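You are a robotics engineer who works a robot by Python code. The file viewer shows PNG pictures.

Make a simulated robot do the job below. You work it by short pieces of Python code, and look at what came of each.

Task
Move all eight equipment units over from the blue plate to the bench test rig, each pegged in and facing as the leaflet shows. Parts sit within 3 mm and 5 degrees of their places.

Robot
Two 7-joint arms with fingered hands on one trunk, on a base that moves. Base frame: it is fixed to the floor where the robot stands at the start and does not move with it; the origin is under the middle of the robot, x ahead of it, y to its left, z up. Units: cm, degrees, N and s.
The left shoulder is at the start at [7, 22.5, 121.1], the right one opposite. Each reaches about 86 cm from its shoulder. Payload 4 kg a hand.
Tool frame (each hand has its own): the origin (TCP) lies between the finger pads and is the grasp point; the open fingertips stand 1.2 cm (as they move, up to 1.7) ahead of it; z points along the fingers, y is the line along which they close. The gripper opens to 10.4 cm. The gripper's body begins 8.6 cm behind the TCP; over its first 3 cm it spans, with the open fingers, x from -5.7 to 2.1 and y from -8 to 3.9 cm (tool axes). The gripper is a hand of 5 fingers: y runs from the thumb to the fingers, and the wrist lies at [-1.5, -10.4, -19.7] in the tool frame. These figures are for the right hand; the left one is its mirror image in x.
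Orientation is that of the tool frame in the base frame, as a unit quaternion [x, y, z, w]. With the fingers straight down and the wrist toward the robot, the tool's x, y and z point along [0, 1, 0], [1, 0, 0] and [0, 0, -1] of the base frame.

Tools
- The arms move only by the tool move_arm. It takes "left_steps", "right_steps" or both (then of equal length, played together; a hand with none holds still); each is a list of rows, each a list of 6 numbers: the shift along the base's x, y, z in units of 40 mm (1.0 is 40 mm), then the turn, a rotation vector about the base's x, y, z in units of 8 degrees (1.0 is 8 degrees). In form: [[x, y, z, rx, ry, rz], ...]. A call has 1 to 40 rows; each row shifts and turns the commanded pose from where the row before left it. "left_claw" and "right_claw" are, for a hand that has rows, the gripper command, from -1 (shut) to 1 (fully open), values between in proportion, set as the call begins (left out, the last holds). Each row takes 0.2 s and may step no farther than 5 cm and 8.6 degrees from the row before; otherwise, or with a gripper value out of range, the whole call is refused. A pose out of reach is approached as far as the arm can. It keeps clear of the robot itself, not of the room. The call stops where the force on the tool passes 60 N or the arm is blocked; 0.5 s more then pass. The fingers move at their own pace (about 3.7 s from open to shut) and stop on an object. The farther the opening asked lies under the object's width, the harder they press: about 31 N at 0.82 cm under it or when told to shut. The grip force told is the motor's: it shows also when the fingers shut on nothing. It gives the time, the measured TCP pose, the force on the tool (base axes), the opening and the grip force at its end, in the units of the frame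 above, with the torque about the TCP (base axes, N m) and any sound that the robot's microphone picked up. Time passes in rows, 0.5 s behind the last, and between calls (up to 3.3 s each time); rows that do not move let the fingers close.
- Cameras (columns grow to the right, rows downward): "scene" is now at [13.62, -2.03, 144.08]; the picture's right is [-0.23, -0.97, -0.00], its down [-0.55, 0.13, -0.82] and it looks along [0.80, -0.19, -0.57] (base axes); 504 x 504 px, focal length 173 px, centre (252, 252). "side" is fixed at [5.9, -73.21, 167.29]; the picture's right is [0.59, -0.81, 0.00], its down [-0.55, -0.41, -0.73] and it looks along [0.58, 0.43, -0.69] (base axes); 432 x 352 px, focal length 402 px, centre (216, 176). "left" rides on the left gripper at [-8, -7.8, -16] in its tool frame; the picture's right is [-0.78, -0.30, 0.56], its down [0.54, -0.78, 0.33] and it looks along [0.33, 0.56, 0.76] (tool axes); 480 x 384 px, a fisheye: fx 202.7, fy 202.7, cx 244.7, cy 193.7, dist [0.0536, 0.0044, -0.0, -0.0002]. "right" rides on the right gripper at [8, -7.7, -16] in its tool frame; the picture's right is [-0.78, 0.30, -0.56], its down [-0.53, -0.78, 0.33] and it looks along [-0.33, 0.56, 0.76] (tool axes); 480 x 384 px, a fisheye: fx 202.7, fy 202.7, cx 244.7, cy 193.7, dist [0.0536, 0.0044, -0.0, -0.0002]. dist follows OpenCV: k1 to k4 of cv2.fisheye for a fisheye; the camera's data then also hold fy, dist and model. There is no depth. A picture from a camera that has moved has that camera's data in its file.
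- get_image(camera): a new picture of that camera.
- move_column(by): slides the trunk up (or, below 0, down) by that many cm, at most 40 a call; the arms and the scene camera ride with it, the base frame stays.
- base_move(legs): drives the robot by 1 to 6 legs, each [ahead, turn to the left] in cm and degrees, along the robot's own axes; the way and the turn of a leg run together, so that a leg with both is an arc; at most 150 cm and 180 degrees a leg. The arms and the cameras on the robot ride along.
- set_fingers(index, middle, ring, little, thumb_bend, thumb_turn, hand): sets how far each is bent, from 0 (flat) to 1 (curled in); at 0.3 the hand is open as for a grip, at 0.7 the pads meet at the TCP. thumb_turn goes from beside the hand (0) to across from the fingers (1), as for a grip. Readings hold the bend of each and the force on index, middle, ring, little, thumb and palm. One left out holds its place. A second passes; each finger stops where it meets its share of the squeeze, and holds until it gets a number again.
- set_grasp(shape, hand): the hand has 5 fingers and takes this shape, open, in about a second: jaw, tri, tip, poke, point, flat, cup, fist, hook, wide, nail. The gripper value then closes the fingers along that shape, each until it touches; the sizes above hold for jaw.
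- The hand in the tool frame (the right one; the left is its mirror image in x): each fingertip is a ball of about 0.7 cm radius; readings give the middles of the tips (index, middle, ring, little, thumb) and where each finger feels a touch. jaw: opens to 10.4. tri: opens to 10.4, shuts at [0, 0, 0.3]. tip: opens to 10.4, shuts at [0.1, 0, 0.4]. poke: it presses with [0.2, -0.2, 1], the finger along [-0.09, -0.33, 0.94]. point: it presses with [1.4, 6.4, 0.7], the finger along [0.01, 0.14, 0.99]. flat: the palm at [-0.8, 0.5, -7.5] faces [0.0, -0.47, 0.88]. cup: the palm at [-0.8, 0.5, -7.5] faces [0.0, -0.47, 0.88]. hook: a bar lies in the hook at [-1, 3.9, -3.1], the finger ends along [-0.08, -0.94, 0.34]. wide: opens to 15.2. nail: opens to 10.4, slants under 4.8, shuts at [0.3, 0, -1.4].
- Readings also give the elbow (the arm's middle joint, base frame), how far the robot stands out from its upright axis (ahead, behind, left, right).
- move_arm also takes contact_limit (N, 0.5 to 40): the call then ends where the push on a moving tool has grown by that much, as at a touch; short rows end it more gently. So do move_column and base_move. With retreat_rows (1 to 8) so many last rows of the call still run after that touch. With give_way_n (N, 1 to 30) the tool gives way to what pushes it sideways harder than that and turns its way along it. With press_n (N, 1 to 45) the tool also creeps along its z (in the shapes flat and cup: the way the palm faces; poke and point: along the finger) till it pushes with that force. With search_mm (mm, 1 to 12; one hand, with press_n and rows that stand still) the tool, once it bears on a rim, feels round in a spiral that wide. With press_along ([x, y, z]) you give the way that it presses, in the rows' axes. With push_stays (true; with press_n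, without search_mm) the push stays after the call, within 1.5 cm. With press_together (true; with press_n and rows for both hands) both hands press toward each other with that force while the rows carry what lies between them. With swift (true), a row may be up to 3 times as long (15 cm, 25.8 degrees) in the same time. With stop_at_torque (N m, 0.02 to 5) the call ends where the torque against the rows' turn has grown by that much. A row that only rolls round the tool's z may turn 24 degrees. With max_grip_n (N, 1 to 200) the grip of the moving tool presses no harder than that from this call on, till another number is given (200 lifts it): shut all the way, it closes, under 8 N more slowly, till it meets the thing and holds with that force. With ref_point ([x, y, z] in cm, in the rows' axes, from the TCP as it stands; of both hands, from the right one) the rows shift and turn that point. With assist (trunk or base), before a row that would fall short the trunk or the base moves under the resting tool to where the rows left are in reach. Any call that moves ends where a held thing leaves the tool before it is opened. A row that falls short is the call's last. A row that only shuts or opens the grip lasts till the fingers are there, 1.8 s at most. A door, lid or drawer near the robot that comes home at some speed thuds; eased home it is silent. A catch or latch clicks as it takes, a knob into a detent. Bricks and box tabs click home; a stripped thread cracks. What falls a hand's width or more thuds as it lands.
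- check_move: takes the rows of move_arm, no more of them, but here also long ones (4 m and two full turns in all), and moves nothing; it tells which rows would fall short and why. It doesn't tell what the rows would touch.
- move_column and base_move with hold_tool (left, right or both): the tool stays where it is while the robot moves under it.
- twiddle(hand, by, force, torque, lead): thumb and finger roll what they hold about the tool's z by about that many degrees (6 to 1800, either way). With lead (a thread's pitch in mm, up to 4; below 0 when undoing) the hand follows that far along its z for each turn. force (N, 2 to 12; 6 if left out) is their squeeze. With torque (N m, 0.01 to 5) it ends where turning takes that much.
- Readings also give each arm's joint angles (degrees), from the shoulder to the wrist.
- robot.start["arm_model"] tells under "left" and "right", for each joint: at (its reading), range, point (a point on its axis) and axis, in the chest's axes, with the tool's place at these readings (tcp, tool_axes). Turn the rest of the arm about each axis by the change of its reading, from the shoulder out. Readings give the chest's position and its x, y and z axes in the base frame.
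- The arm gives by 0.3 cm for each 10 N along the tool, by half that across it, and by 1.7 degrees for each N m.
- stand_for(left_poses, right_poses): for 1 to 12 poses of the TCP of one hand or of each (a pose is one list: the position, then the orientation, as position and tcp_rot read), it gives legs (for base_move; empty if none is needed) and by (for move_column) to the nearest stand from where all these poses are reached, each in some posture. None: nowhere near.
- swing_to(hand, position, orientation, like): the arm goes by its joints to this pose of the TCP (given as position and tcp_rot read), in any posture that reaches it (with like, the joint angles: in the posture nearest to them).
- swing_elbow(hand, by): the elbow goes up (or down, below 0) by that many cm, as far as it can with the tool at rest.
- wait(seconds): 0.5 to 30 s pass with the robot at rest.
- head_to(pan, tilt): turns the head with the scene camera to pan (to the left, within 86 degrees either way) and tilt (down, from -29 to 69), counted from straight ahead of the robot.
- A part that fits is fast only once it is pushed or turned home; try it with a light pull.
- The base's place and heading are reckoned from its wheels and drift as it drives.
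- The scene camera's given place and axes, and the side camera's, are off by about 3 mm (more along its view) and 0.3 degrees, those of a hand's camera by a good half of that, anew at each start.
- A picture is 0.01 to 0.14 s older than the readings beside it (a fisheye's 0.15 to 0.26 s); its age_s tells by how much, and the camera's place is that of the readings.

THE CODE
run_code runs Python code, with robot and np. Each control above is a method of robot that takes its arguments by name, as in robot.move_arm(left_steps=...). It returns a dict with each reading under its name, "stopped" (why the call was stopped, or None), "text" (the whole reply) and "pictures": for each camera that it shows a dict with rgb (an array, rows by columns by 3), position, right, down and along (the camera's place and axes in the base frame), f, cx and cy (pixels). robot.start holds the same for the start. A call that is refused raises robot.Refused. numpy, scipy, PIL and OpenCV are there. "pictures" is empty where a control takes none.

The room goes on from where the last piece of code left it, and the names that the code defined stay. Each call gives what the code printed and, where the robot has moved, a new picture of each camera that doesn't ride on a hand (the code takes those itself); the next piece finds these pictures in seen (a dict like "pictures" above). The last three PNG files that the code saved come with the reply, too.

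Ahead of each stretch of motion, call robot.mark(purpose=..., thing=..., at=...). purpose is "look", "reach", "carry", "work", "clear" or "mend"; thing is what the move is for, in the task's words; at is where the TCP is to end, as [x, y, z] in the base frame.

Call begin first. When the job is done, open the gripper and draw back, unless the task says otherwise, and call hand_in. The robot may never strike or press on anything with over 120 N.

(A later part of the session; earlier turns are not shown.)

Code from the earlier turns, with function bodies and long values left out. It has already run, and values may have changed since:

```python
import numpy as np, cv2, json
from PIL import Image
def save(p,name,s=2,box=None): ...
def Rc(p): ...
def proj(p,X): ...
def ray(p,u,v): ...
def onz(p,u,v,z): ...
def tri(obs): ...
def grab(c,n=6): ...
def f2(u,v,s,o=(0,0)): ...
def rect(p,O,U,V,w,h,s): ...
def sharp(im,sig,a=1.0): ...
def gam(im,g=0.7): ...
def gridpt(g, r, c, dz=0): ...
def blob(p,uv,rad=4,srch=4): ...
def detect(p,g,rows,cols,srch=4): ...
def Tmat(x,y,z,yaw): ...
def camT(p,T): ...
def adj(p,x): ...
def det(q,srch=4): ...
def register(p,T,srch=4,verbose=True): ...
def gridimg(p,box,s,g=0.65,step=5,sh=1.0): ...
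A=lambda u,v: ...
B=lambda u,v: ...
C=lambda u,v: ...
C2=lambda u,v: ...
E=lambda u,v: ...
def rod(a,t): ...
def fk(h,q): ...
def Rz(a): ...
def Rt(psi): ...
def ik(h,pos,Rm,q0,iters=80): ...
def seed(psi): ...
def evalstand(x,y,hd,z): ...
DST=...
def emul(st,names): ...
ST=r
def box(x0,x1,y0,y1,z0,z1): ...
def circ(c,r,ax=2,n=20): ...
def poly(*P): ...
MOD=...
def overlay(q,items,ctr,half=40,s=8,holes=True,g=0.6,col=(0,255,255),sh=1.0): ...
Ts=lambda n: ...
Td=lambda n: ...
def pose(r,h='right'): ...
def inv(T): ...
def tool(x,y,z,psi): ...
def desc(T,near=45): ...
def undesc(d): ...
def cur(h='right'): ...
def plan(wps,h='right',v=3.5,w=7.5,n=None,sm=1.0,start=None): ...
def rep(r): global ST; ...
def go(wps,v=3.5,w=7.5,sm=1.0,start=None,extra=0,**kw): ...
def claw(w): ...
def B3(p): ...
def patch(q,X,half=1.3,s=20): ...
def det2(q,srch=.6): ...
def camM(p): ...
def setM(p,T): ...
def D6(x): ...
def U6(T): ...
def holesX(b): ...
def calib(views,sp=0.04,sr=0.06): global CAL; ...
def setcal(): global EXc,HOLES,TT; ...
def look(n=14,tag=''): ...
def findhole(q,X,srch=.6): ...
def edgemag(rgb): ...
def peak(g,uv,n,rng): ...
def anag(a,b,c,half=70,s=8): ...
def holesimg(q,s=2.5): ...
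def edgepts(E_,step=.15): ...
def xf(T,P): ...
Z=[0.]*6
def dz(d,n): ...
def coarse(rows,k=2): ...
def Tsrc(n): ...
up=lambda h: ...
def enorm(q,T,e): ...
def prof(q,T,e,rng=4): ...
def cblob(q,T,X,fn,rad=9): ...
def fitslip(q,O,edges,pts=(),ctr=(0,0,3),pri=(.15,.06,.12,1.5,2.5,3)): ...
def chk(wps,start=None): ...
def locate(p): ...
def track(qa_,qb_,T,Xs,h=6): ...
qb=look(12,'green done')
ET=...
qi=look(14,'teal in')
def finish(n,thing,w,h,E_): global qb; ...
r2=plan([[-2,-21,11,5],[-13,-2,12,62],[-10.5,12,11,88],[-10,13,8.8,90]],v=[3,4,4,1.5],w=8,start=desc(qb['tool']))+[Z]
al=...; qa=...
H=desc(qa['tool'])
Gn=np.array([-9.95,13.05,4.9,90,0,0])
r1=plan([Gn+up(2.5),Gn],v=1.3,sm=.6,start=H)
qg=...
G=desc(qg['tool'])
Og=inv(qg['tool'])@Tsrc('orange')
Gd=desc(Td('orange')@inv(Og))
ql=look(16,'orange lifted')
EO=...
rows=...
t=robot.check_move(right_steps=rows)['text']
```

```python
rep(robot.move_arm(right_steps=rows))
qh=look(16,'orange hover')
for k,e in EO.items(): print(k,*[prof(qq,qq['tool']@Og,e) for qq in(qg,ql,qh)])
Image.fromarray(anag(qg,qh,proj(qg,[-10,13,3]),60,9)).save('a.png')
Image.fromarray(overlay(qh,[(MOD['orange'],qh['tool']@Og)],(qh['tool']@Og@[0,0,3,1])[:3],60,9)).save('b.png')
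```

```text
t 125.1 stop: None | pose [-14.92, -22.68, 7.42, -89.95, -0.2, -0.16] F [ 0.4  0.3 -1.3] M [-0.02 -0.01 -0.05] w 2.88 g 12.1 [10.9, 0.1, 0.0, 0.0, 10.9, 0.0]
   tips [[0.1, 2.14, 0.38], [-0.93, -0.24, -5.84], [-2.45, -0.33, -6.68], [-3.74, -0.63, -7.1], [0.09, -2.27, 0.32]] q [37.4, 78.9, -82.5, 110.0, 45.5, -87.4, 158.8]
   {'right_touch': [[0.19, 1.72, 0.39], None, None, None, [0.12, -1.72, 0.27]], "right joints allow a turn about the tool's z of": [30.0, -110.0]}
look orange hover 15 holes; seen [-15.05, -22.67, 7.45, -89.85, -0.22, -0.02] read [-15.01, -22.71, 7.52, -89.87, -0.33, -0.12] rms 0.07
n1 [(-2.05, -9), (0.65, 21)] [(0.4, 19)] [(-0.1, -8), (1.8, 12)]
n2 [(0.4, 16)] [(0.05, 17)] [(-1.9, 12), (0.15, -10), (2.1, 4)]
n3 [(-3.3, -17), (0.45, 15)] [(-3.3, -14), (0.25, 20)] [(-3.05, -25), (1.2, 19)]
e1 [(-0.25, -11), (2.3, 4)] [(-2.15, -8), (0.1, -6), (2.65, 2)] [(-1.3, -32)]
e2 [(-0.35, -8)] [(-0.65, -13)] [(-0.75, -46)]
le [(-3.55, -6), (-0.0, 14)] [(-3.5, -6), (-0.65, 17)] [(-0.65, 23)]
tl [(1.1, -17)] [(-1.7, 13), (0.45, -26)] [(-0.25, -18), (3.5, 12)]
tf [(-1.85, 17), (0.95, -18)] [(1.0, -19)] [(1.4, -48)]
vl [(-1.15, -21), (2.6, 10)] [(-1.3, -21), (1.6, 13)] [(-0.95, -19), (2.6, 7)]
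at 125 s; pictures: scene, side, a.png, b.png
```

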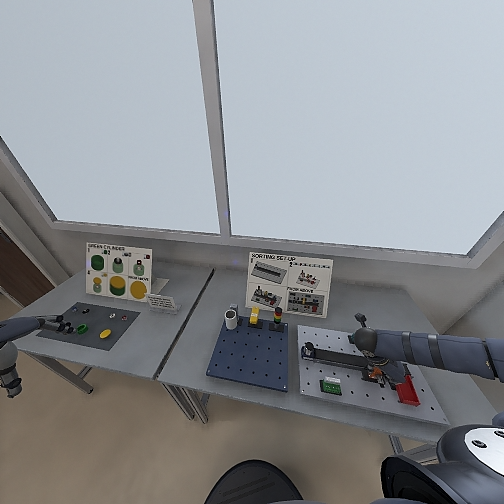

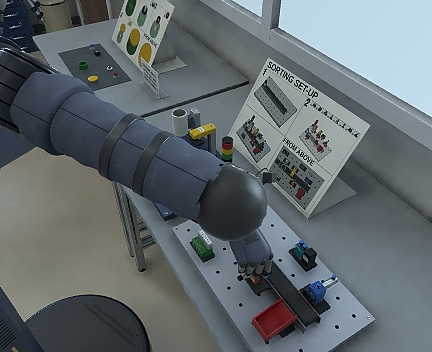

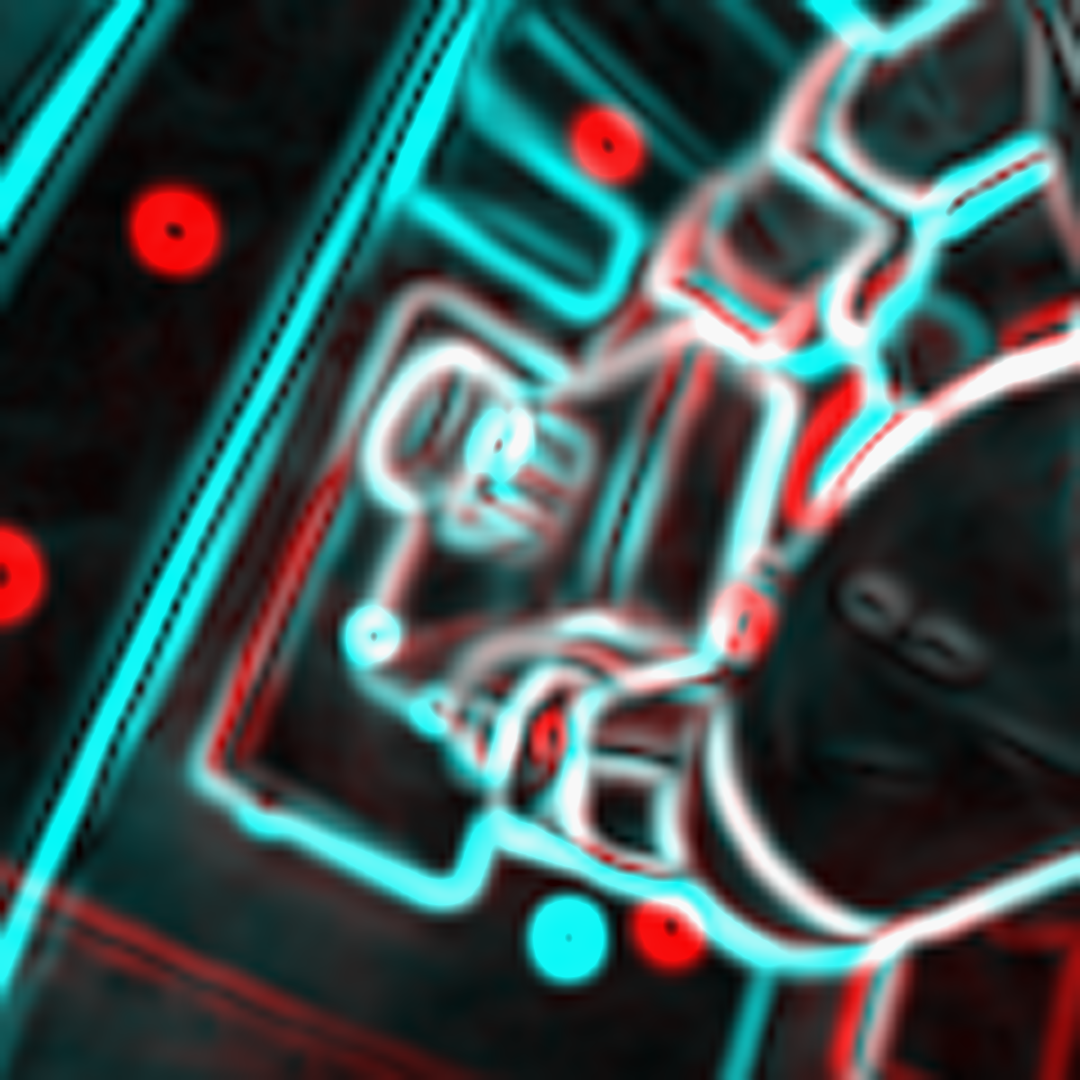

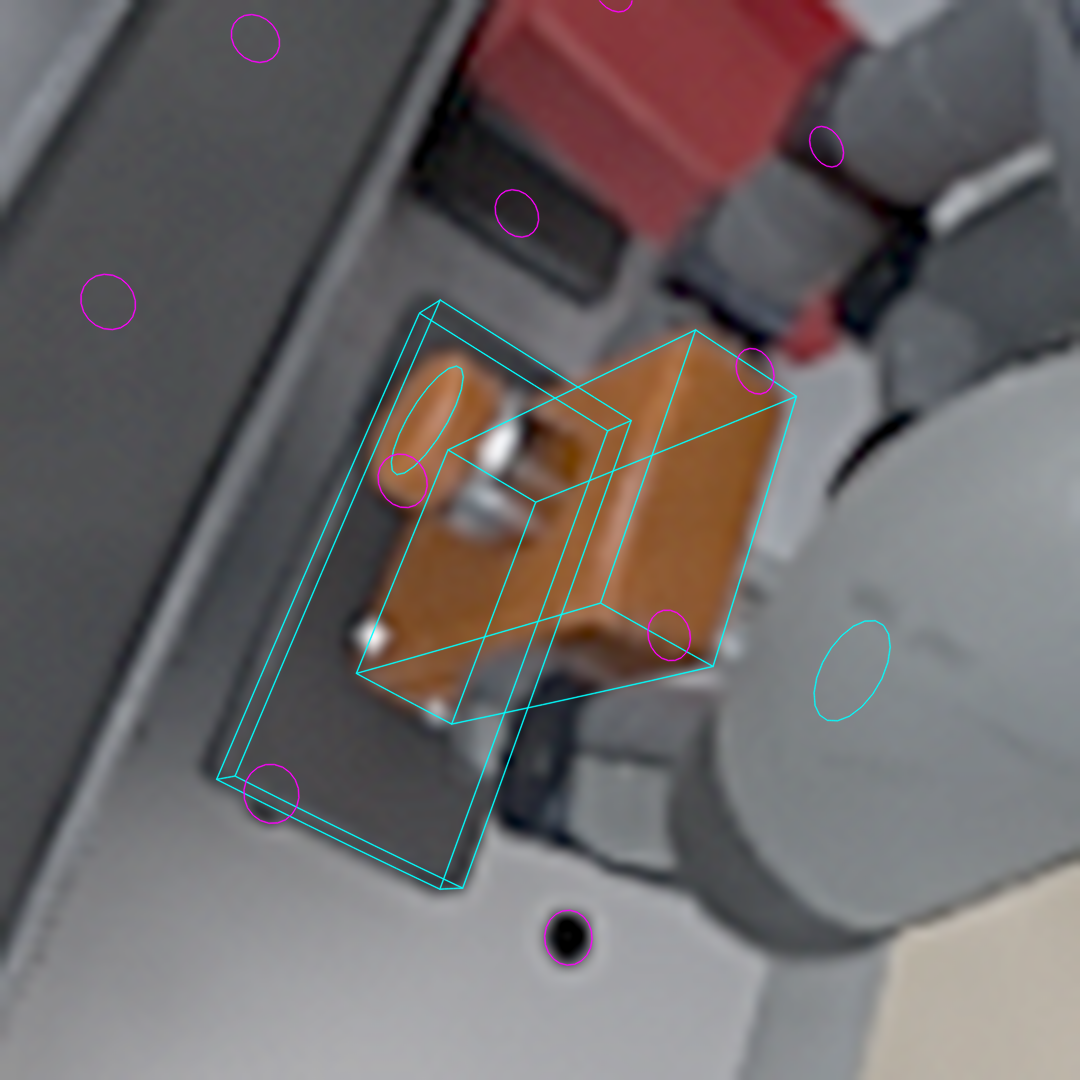

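```python
EO['f']=([1.7,-3.1,.8],[1.7,-2.5,.8]);pf=[prof(qq,qq['tool']@Og,EO['f']) for qq in(qg,ql,qh)];print(pf)
ff=max(pf[2],key=lambda a:abs(a[1]))[0]
On=fitslip(qh,Og,[(EO['n1'],1.5,.4),(EO['n3'],1.05),(EO['f'],ff+.15),(EO['e2'],-.6),(EO['le'],-.65),(EO['tf'],.6,.4),(EO['tl'],-.8,.5)],ctr=(0,0,4.4),pri=(.15,.1,.05,.7,1.5,1))
Gd=desc(Td('orange')@inv(On));H=desc(qh['tool']);print(Gd.round(2),H.round(2))
go([Gd+up(1.8),Gd+up(-.35)],v=[.45,.35],w=1.2,sm=0,start=H,contact_limit=4)
qi=look(14,'orange in')
Image.fromarray(overlay(qi,[(MOD['orange'],Td('orange'))],xf(Td('orange'),np.array([0,0,3])),60,9)).save('b.png')
for k,e in EO.items(): print(k,prof(qi,Td('orange'),e))
```

```text
[[(-3.25, -3), (0.35, -5)], [(0.45, -14)], [(1.45, -54)]]
slip [-0.08 -0.06 -0.03 -0.09  0.97 -0.42] sd [0.04 0.04 0.05 0.46 0.52 0.43] 
 res [ 0.   0.1 -0.3 -0.4  0.5  0.1  0.3] 
 pegs [-0.15  2.43 -1.03 -0.19 -2.57 -1.02] sd [0.04 0.03 0.05 0.03 0.03 0.05]
[-1.512e+01 -2.261e+01  4.830e+00 -8.963e+01 -8.000e-02  1.100e+00] [-1.505e+01 -2.267e+01  7.450e+00 -8.985e+01 -2.200e-01 -2.000e-02]
t 127.4 stop: stopped in row 8 (right hand): the force on the tool changed by as much as was asked; the commanded pose now lies on the row's line, as far along as the tool got | pose [-14.85, -22.56, 4.93, -89.48, 0.15, 0.97] F [-0.4  0.1 -1.9] M [-0.01 -0.02  0.04] w 3.03 g 12.0 [11.4, 0.1, 0.0, 0.1, 11.2, 0.0]
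   tips [[0.1, 2.14, 0.38], [-0.93, -0.24, -5.84], [-2.45, -0.33, -6.68], [-3.74, -0.63, -7.1], [0.09, -2.27, 0.32]] q [35.7, 75.9, -83.1, 105.8, 44.6, -85.0, 158.2]
   {'right_touch': [[0.19, 1.64, 0.38], None, None, None, [0.18, -1.67, 0.26]], "right joints allow a turn about the tool's z of": [30.0, -110.0], 'stopped in row 8 (right hand)': "the force on the tool changed by as much as was asked; the commanded pose now lies on the row's line, as far along as the tool got"}
look orange in 12 holes; seen [-15.09, -22.59, 4.84, -89.42, 0.19, 0.94] read [-15.11, -22.5, 4.75, -89.43, 0.11, 0.96] rms 0.07
n1 [(1.85, 50)]
n2 [(2.3, 47)]
n3 [(-3.1, -18), (1.7, 36)]
e1 [(-0.3, -33)]
e2 [(-0.3, -42)]
le [(-0.15, 31)]
tl [(-1.05, 20), (1.3, -26), (3.6, 8)]
tf [(0.85, -48)]
vl [(-1.3, -16), (2.9, 17)]
f [(0.05, -49)]
at 127 s; pictures: scene, side, b.png
```

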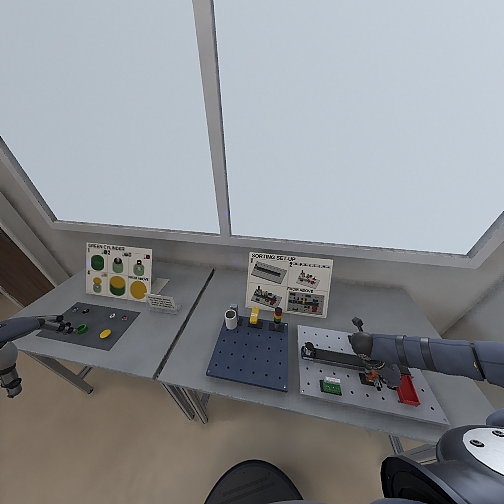

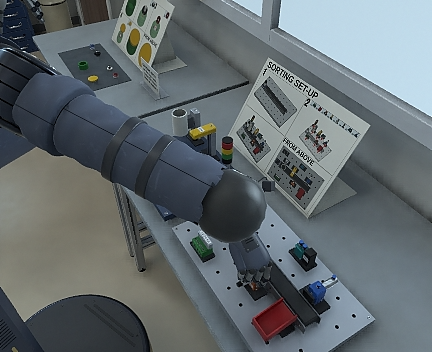

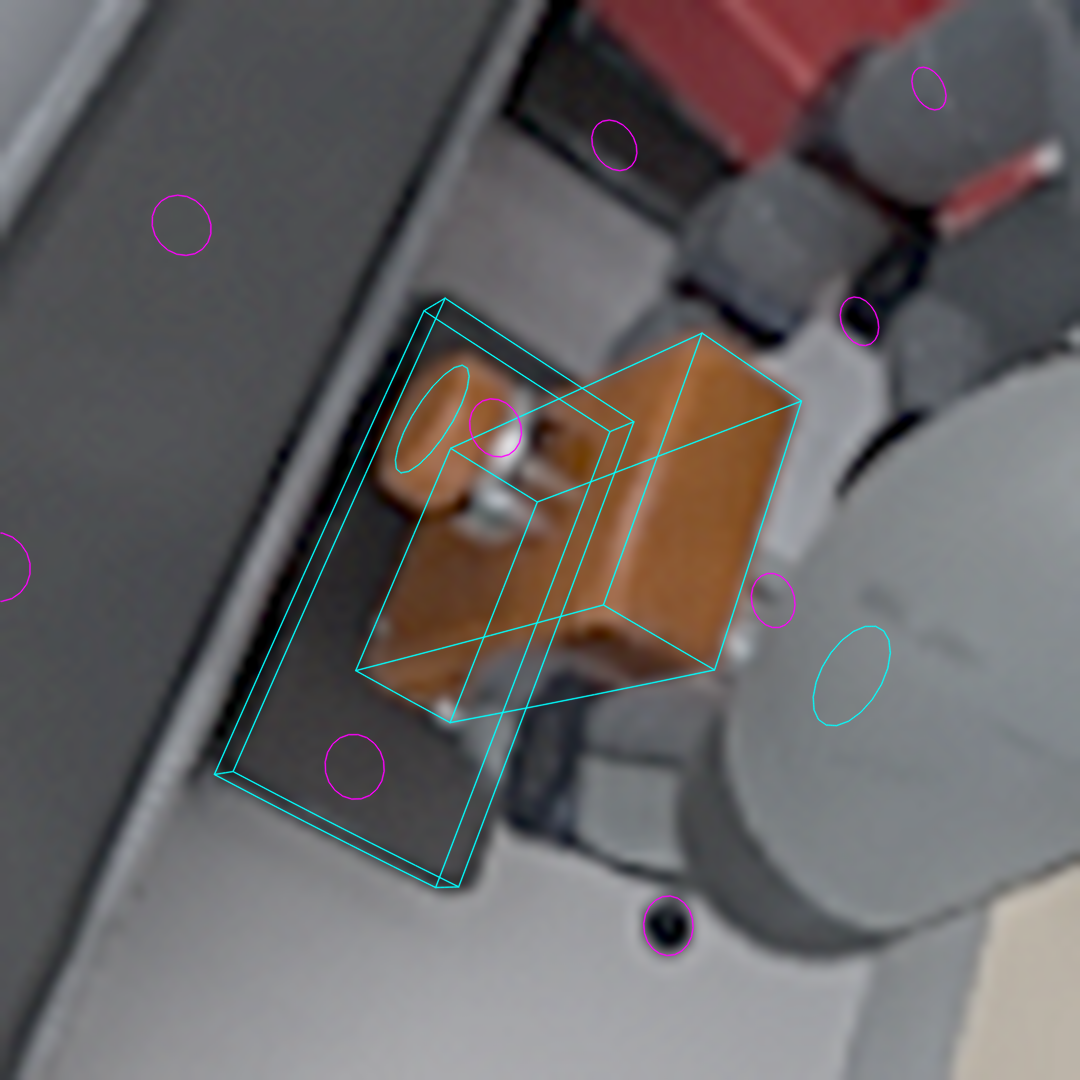

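```python
finish('orange','orange sensor unit',4.8,5,EO)
Hb=desc(qb['tool'])
wp=[[-14.5,-21,11,-82],[-12,-10,14.5,-30],[-9,8,19,45],[-1.5,22,17.5,88],[-.6,23.05,14.8,90]]
r2=plan(wp,v=[3,4,4,4,1.5],w=8,start=Hb)+[Z]
t=robot.check_move(right_steps=r2)['text'];print(len(r2),t[:200])
t2=chk(wp+[[-.6,23,11,90],[-.6,23,15,90],[-7.5,14,20,90],[-5,0,21,90],[-5.6,-17.5,17,90],[-5.6,-17.5,9.5,90],[-5.6,-17.5,9.5,97]],Hb);print(t2)
if t.startswith('every') and t2.startswith('every') and ST['stopped'] is None and cur()[2]>9:
    robot.mark(purpose='reach',thing='yellow scanner unit',at=B3([-.6,23,11.3]))
    rep(robot.set_grasp(shape='tri',hand='right'))
    rep(robot.move_arm(right_steps=r2,right_claw=claw(4.4)))
    qa=look(14,'yellow above')
    al=[(MOD[n],Tsrc(n)) for n in('yellow','tube')]
    Image.fromarray(np.hstack([overlay(qa,a_,[-2,27,8],60,6) for a_ in([],al)])).save('b.png')
```

```text
t 128.0 stop: None | pose [-14.93, -22.56, 4.9, -89.48, 0.06, 0.83] F [ 0.9 -0.5  2.9] M [-0.03 -0.01  0.  ] w 3.07 g 12.6 [11.8, 0.0, 0.0, 0.0, 11.5, 0.0]
   tips [[0.1, 2.14, 0.38], [-0.93, -0.24, -5.84], [-2.45, -0.33, -6.68], [-3.74, -0.63, -7.1], [0.09, -2.27, 0.32]] q [35.6, 75.7, -83.1, 105.6, 44.5, -84.9, 158.2]
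   {'right_touch': [[0.16, 1.73, 0.42], None, None, None, [0.11, -1.77, 0.24]], "right joints allow a turn about the tool's z of": [30.0, -110.0]}
t 131.4 stop: None | pose [-15.16, -22.63, 9.69, -89.48, 0.15, 0.97] F [ 0.9 -0.4  0. ] M [0.01 0.   0.02] w 4.81 g 0.0 [0.1, 0.0, 0.0, 0.1, 0.1, 0.0]
   tips [[-0.02, 3.03, 0.36], [-0.89, -0.37, -4.65], [-2.47, -0.7, -5.54], [-3.59, -0.76, -6.16], [0.04, -3.14, 0.29]] q [37.8, 81.3, -80.2, 112.9, 47.5, -89.2, 156.4]
   {"right joints allow a turn about the tool's z of": [30.0, -120.0]}
look orange done 15 holes; seen [-15.18, -22.58, 9.43, -89.41, 0.2, 0.92] read [-15.18, -22.47, 9.41, -89.36, 0.23, 0.93] rms 0.08
n1 [(-2.0, -13), (3.15, 40)]
n2 [(3.1, 42)]
n3 [(-2.65, -22), (0.2, 14), (3.1, 24)]
e1 [(-0.35, -42)]
e2 [(-0.4, -51)]
le [(-0.2, 31)]
tl [(-0.6, 27)]
tf [(0.5, -29)]
vl [(-1.4, 20)]
f [(-0.35, -56)]
30 every row is in reach
right fingertips at the last pose, as now bent (base frame): [[84.6, -11.6, 98.5], [84.0, -15.1, 103.6], [85.4, -16.0, 104.5], [86.4, -16.5, 105.1], [82.1, -17.2, 98.6]]
every row is in reach
t 132.3 stop: None | pose [-15.14, -22.64, 9.66, -89.48, 0.15, 0.97] F [ 0.3 -0.3 -1.5] M [-0.03  0.02  0.02] w 9.72 g 0.1 [0.0, 0.0, 0.0, 0.0, 0.1, 0.0]
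   tips [[0.82, 5.59, 0.4], [-0.91, 5.35, 0.52], [-2.47, -0.7, -5.54], [-3.59, -0.76, -6.16], [-0.01, -5.9, 0.23]] q [37.8, 81.3, -80.2, 112.8, 47.5, -89.2, 156.4]
t 138.7 stop: None | pose [-0.4, 23.14, 15.04, 89.83, 0.2, 0.16] F [-0.1  0.6 -0.4] M [-0.02  0.    0.03] w 4.36 g 0.1 [0.0, 0.0, 0.1, 0.0, 0.1, 0.0]
   tips [[0.84, 2.85, 0.42], [-0.79, 2.86, 0.39], [-2.47, -0.7, -5.54], [-3.59, -0.76, -6.16], [-0.02, -3.04, 0.32]] q [66.1, 36.8, -82.9, 72.6, 98.7, -47.1, -42.6]
   {"right joints allow a turn about the tool's z of": [190.0, -60.0]}
look yellow above 21 holes; seen [-0.51, 23.15, 14.84, 89.45, -0.04, 0.16] read [-0.53, 23.0, 14.88, 89.9, 0.07, 0.12] rms 0.05
at 139 s; pictures: scene, side, a.png, b.png
```

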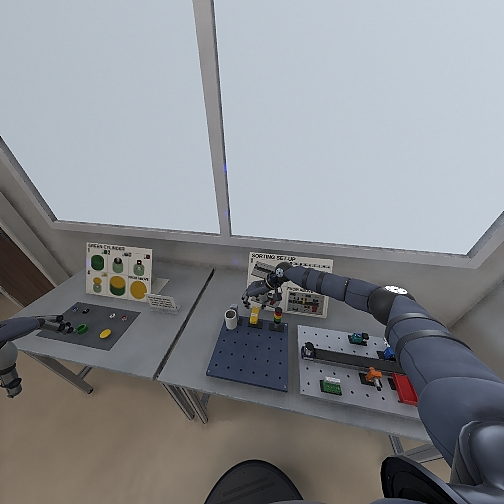

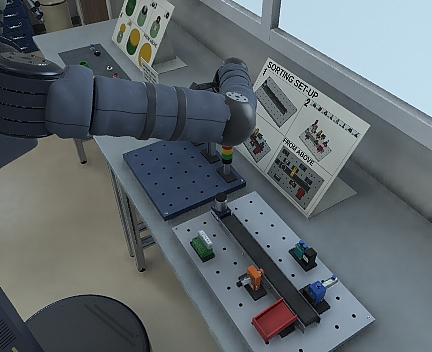

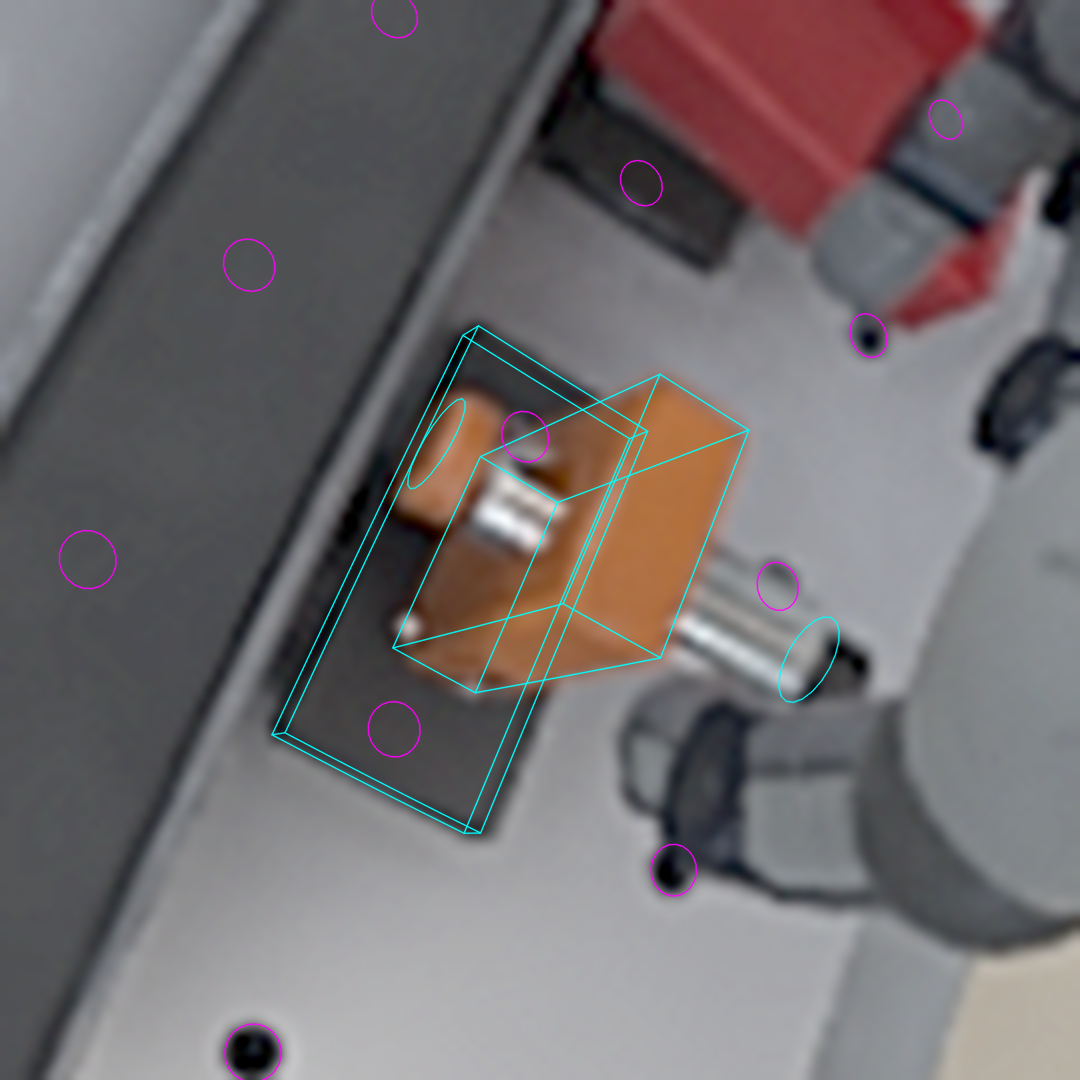

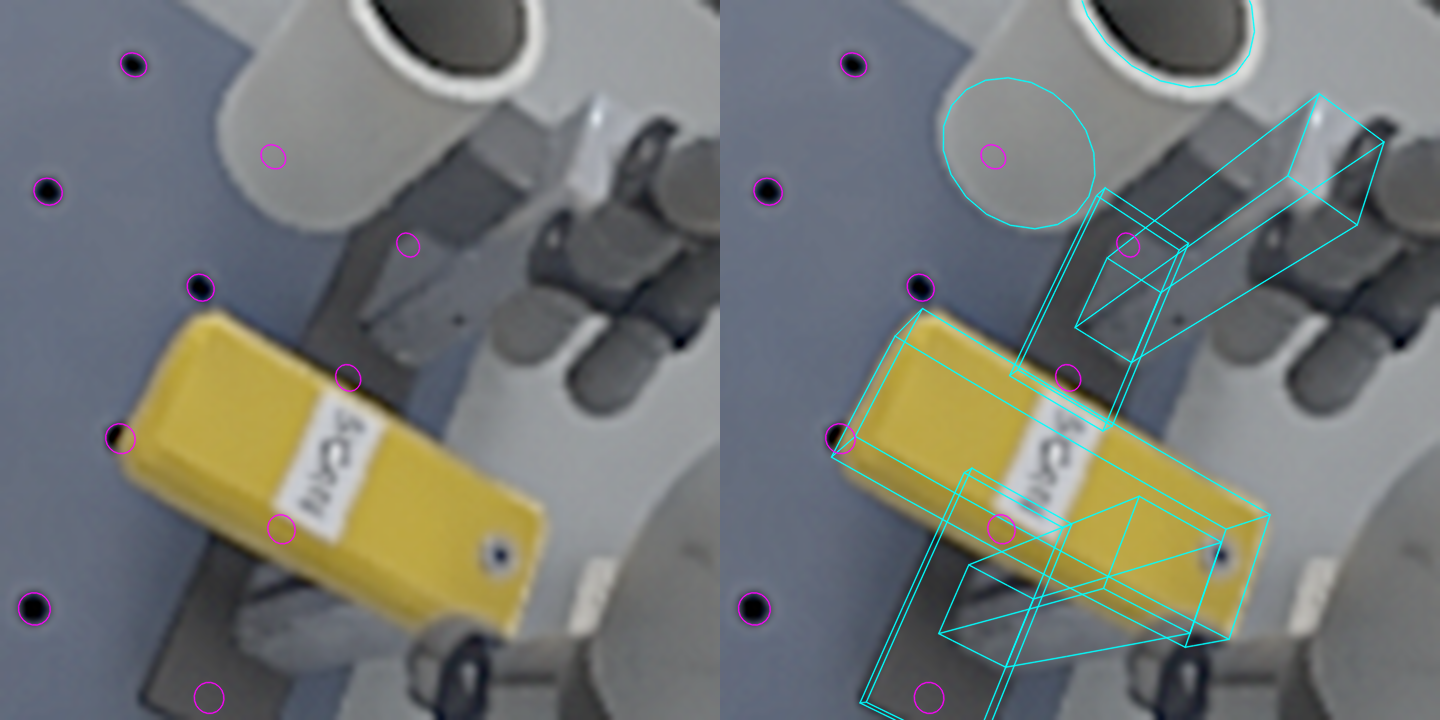

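```python
H=desc(qa['tool']);Gn=np.array([-.6,23.08,11.35,90,0,0])
r1=plan([Gn+up(2),Gn],v=1.2,sm=.6,start=H)
rep(robot.move_arm(right_steps=r1))
rep(robot.move_arm(right_steps=[Z],right_claw=-1,max_grip_n=12))
qg=look(16,'yellow grip')
Image.fromarray(np.hstack([overlay(qg,a_,[-2,23,7],60,6) for a_ in([],al[:1])])).save('b.png')
```

```text
t 139.9 stop: None | pose [-0.57, 23.04, 11.34, 90.41, 0.07, -0.34] F [-0.3  0.1  0.1] M [-0.04 -0.04  0.  ] w 4.36 g 0.0 [0.1, 0.0, 0.0, 0.1, 0.0, 0.0]
   tips [[0.84, 2.85, 0.42], [-0.79, 2.86, 0.39], [-2.47, -0.7, -5.54], [-3.59, -0.76, -6.16], [-0.02, -3.04, 0.32]] q [62.4, 34.9, -82.1, 68.7, 98.8, -45.0, -47.1]
   {"right joints allow a turn about the tool's z of": [20.0, -50.0]}
t 141.4 stop: None | pose [-0.56, 23.04, 11.34, 90.28, 0.07, -0.34] F [-0.4  0.2 -0.7] M [ 0.02 -0.01  0.  ] w 2.6 g 12.5 [5.7, 5.3, 0.0, 0.0, 11.0, 0.0]
   tips [[0.89, 1.93, 0.39], [-0.92, 2.02, 0.42], [-2.5, -0.72, -5.97], [-3.63, -0.6, -6.68], [-0.03, -2.02, 0.39]] q [62.4, 34.9, -82.1, 68.7, 98.7, -45.0, -47.1]
   {'left_mean force': [0.06, 0.08, -0.07], 'right_mean force': [-0.09, 0.26, 0.04], 'right_touch': [[0.93, 1.44, 0.35], [-0.87, 1.5, 0.39], None, None, [-0.02, -1.51, 0.26]], "right joints allow a turn about the tool's z of": [20.0, -50.0]}
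look yellow grip 22 holes; seen [-0.58, 23.05, 11.3, 90.43, -0.05, -0.21] read [-0.6, 23.04, 11.37, 90.33, 0.07, -0.28] rms 0.06
at 141 s; pictures: scene, side, b.png
```

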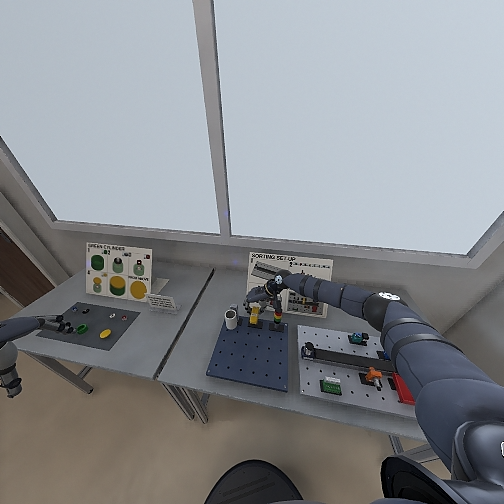

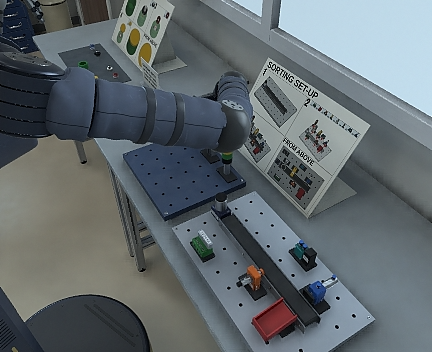

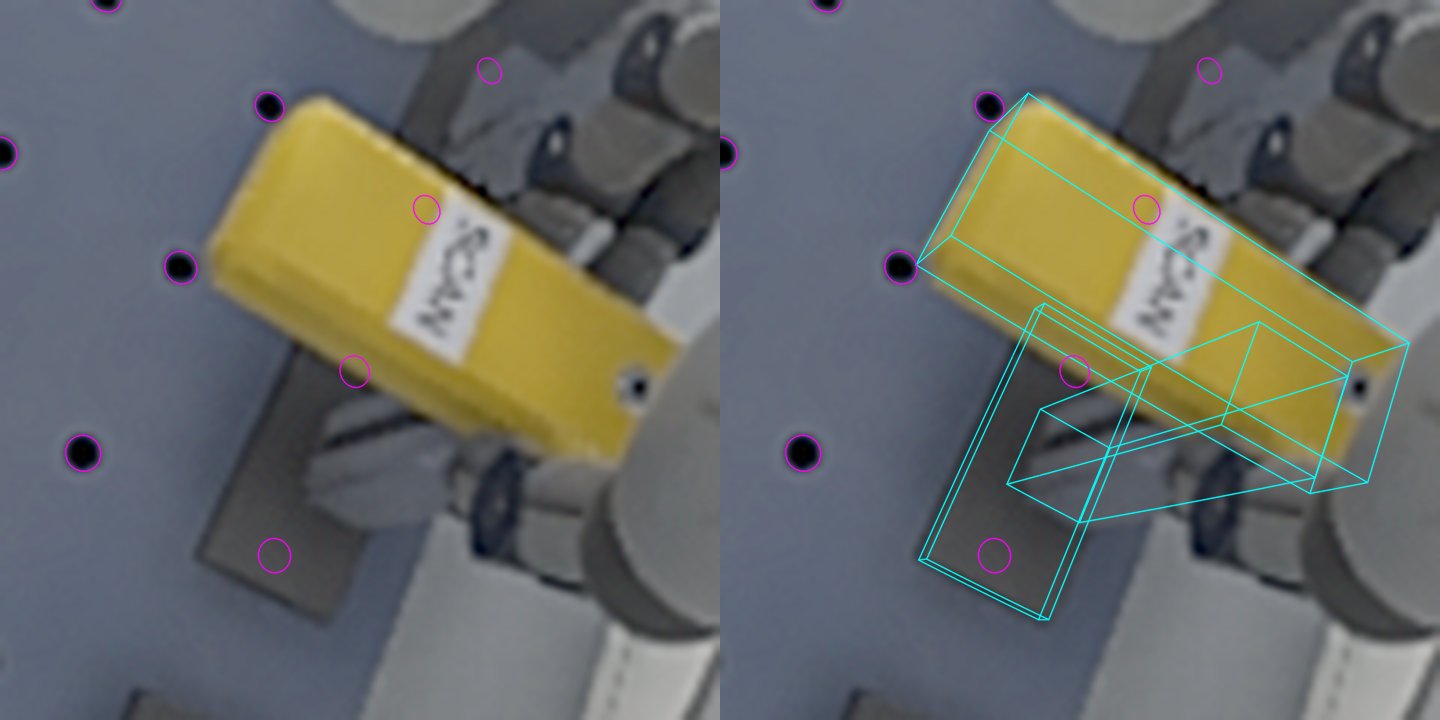

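```python
G=desc(qg['tool']);Og=inv(qg['tool'])@Tsrc('yellow');Gd=desc(Td('yellow')@inv(Og));print(Gd.round(2))
robot.mark(purpose='carry',thing='yellow scanner unit',at=B3(Gd))
z=G[2]
rows=plan([G+up(1.8),G+up(3.8),[-7.5,20.5,z+7,90],[-8,10,z+10,90],[-5,0,z+10,90],Gd+[.3,1.5,5.5,0,0,0],Gd+up(2.6)],v=[.7,1.5,2.3,3,3,3,1.3],sm=.9,start=G)+[Z]
t=robot.check_move(right_steps=rows)['text'];print(len(rows),t[:200])
EY={'n1':([-1.7,-3.0,0],[-1.7,-1.5,0]),'n2':([-1.7,-1.2,0],[-1.7,.2,0]),'n3':([-1.7,.4,0],[-1.7,1.7,0]),'e1':([-1.3,-3.42,0],[-.1,-3.42,0]),'e2':([.1,-3.42,0],[1.3,-3.42,0]),'f':([1.7,-3.0,.8],[1.7,-1.8,.8]),
'tl':([-5.5,1.4,11.8],[-3.9,1.4,11.8]),'br':([-5.5,-1.5,10],[-3.5,-1.5,10]),'tn':([-6.1,-1,11.6],[-6.1,.6,11.6])}
if t.startswith('every'):
    rep(robot.move_arm(right_steps=rows))
    qh=look(20,'yellow hover')
    for k,e in EY.items(): print(k,*[prof(qq,qq['tool']@Og,e,6) for qq in(qg,qh)])
    tp=track(qg,qh,qg['tool']@Og,[[-3,.4,11.8],[-3,-.6,11.8]],7)
    Image.fromarray(anag(qg,qh,proj(qg,[-2,23,7]),60,9)).save('a.png')
    Image.fromarray(overlay(qh,[(MOD['yellow'],qh['tool']@Og)],(qh['tool']@Og@[-2,0,7,1])[:3],60,9)).save('b.png')
```

```text
[-5.610e+00 -1.746e+01  1.132e+01  9.038e+01 -5.000e-02 -2.100e-01]
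28 every row is in reach
right fingertips at the last pose, as now bent (base frame): [[62.8, -47.5, 97.7], [64.4, -48.2, 97.7], [64.9, -51.3, 104.1], [65.9, -51.7, 104.7], [62.1, -51.5, 97.8]]
t 147.2 stop: None | pose [-5.52, -17.47, 14.09, 90.17, 0.11, 0.02] F [ 0.1  0.3 -2.8] M [-0.03 -0.   -0.01] w 2.58 g 12.2 [5.5, 5.7, 0.1, 0.0, 11.1, 0.1]
   tips [[0.89, 1.93, 0.39], [-0.92, 2.02, 0.42], [-2.47, -0.46, -6.46], [-3.71, -0.53, -7.14], [-0.03, -2.02, 0.39]] q [47.6, 84.5, -78.9, 79.7, 136.4, -55.6, -98.0]
   {'right_touch': [[0.97, 1.53, 0.41], [-0.79, 1.48, 0.4], None, None, [0.04, -1.45, 0.35]], "right joints allow a turn about the tool's z of": [40.0, -110.0]}
look yellow hover 25 holes; seen [-5.59, -17.5, 14.06, 90.24, 0.08, -0.1] read [-5.58, -17.3, 13.96, 90.33, 0.19, 0.03] rms 0.08
n1 [(-1.5, -6), (0.65, 16)] [(-1.9, -6), (0.3, 20)]
n2 [(0.55, 15)] [(0.2, 26)]
n3 [(-1.95, -4), (0.4, 15)] [(0.35, 35)]
e1 [(-0.7, -13), (1.45, 8)] [(-1.15, -34)]
e2 [(-0.7, -14), (1.35, 7)] [(-1.0, -38)]
f [(-0.15, -8)] [(-1.9, 19), (0.1, -31)]
tl [(-0.0, -68)] [(-1.15, -25)]
br [(1.15, 29)] [(0.8, 24)]
tn [(3.1, -37)] [(3.3, -51)]
  pt [-3, 0.4, 11.8] [-0.125  0.   ] 0.93
  pt [-3, -0.6, 11.8] [-0.125  0.125] 0.98
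at 147 s; pictures: scene, side, a.png, b.png
```

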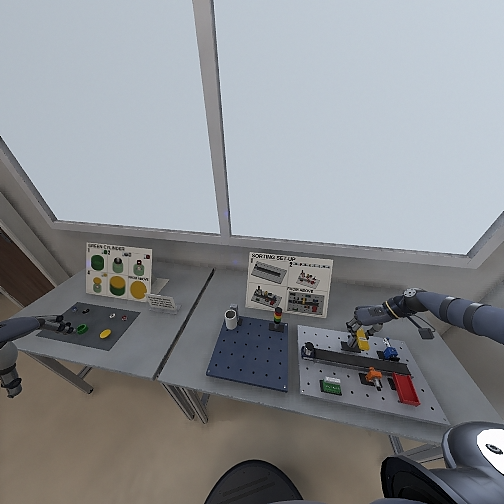

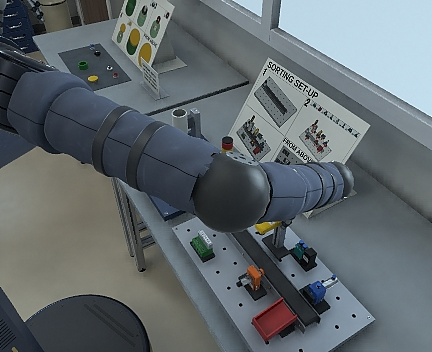

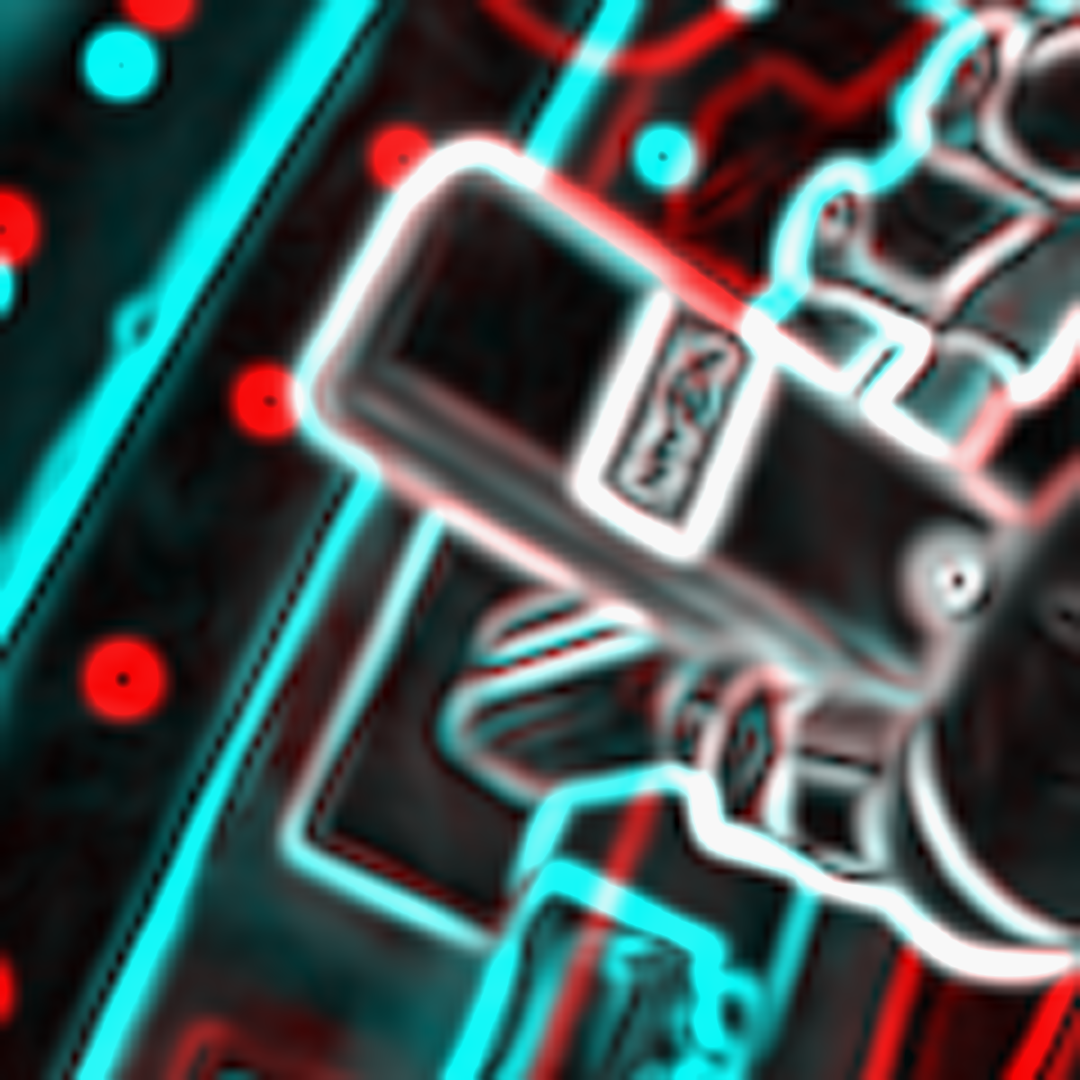

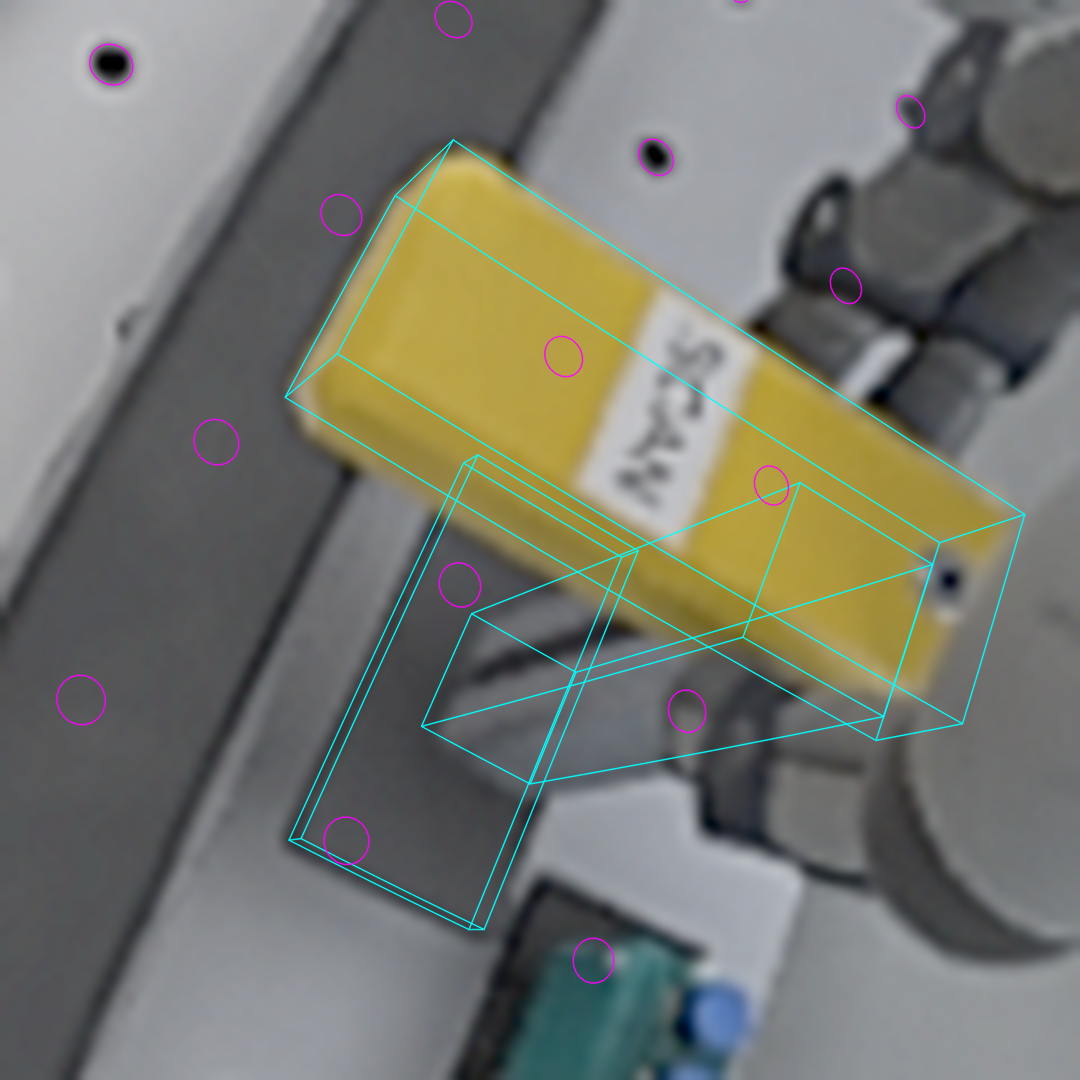

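```python
def target_keep(n,On,H):
    Gd=desc(Td(n)@inv(On));Gk=Gd.copy()
    for k in(3,4,5):
        if abs(Gd[k]-H[k])<(.6 if k==3 else 1.0): Gk[k]=H[k]
    pg=np.array([0,0,-.8]);Gk[:3]+=xf(Td(n),pg)-xf(undesc(Gk)@On,pg);print(Gd.round(2).tolist(),Gk.round(2).tolist(),H.round(2).tolist());return Gk
On=fitslip(qh,Og,[(EY['n1'],.1),(EY['n2'],0),(EY['n3'],.15),(EY['f'],.35),(EY['e1'],-.8),(EY['e2'],-.65)],[(X,d+[-.1,.2]) for X,d in tp],ctr=(-.6,0,11),pri=(.1,.1,.05,1,1,.7))
H=desc(qh['tool']);Gd=target_keep('yellow',On,H)
go([Gd+up(1.8),Gd+up(-.35)],v=[.45,.35],w=1.2,sm=0,start=H,contact_limit=4)
qi=look(14,'yellow in')
Image.fromarray(overlay(qi,[(MOD['yellow'],Td('yellow'))],xf(Td('yellow'),np.array([-2,0,7])),60,9)).save('b.png')
for k,e in EY.items(): print(k,prof(qi,Td('yellow'),e))
```

```text
slip [-0.01 -0.04 -0.01 -0.32  0.06 -0.07] sd [0.02 0.03 0.05 0.2  0.12 0.46] 
 res [ 0.2  0.6 -0.  -0.8  0.4 -0.2 -0.   0.3  0.  -0.3] 
 pegs [-0.02  2.39 -1.02 -0.02 -2.61 -0.99] sd [0.04 0.03 0.05 0.03 0.03 0.05]
[-5.6, -17.43, 11.32, 90.45, 0.27, -0.26] [-5.56, -17.38, 11.33, 90.24, 0.08, -0.1] [-5.59, -17.5, 14.06, 90.24, 0.08, -0.1]
t 149.7 stop: stopped in row 9 (right hand): the force on the tool changed by as much as was asked; the commanded pose now lies on the row's line, as far along as the tool got | pose [-5.38, -17.41, 11.41, 90.17, 0.11, 0.02] F [-0.3 -0.2 -1.5] M [ 0.    0.   -0.01] w 2.59 g 11.2 [5.7, 5.8, 0.0, 0.0, 11.4, 0.0]
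   tips [[0.94, 1.91, 0.43], [-0.89, 1.92, 0.37], [-2.47, -0.46, -6.46], [-3.71, -0.53, -7.14], [0.02, -2.13, 0.27]] q [50.3, 81.7, -85.4, 76.4, 139.3, -53.5, -101.8]
   {'right_touch': [[0.88, 1.5, 0.37], [-0.78, 1.44, 0.46], None, None, [-0.03, -1.56, 0.31]], "right joints allow a turn about the tool's z of": [40.0, -110.0], 'stopped in row 9 (right hand)': "the force on the tool changed by as much as was asked; the commanded pose now lies on the row's line, as far along as the tool got"}
look yellow in 24 holes; seen [-5.56, -17.39, 11.35, 90.22, 0.08, -0.06] read [-5.4, -17.34, 11.39, 90.39, 0.26, -0.0] rms 0.07
n1 [(-2.1, -13), (2.6, 37)]
n2 [(-2.25, -6), (-0.0, 19), (2.6, 21)]
n3 [(-2.3, -9), (-0.0, 25), (2.85, 12)]
e1 [(-0.0, -46)]
e2 [(-0.05, -48)]
f [(-0.4, -39)]
tl [(-0.25, -28)]
br [(1.4, 32)]
tn [(2.65, -48)]
at 150 s; pictures: scene, side, b.png
```

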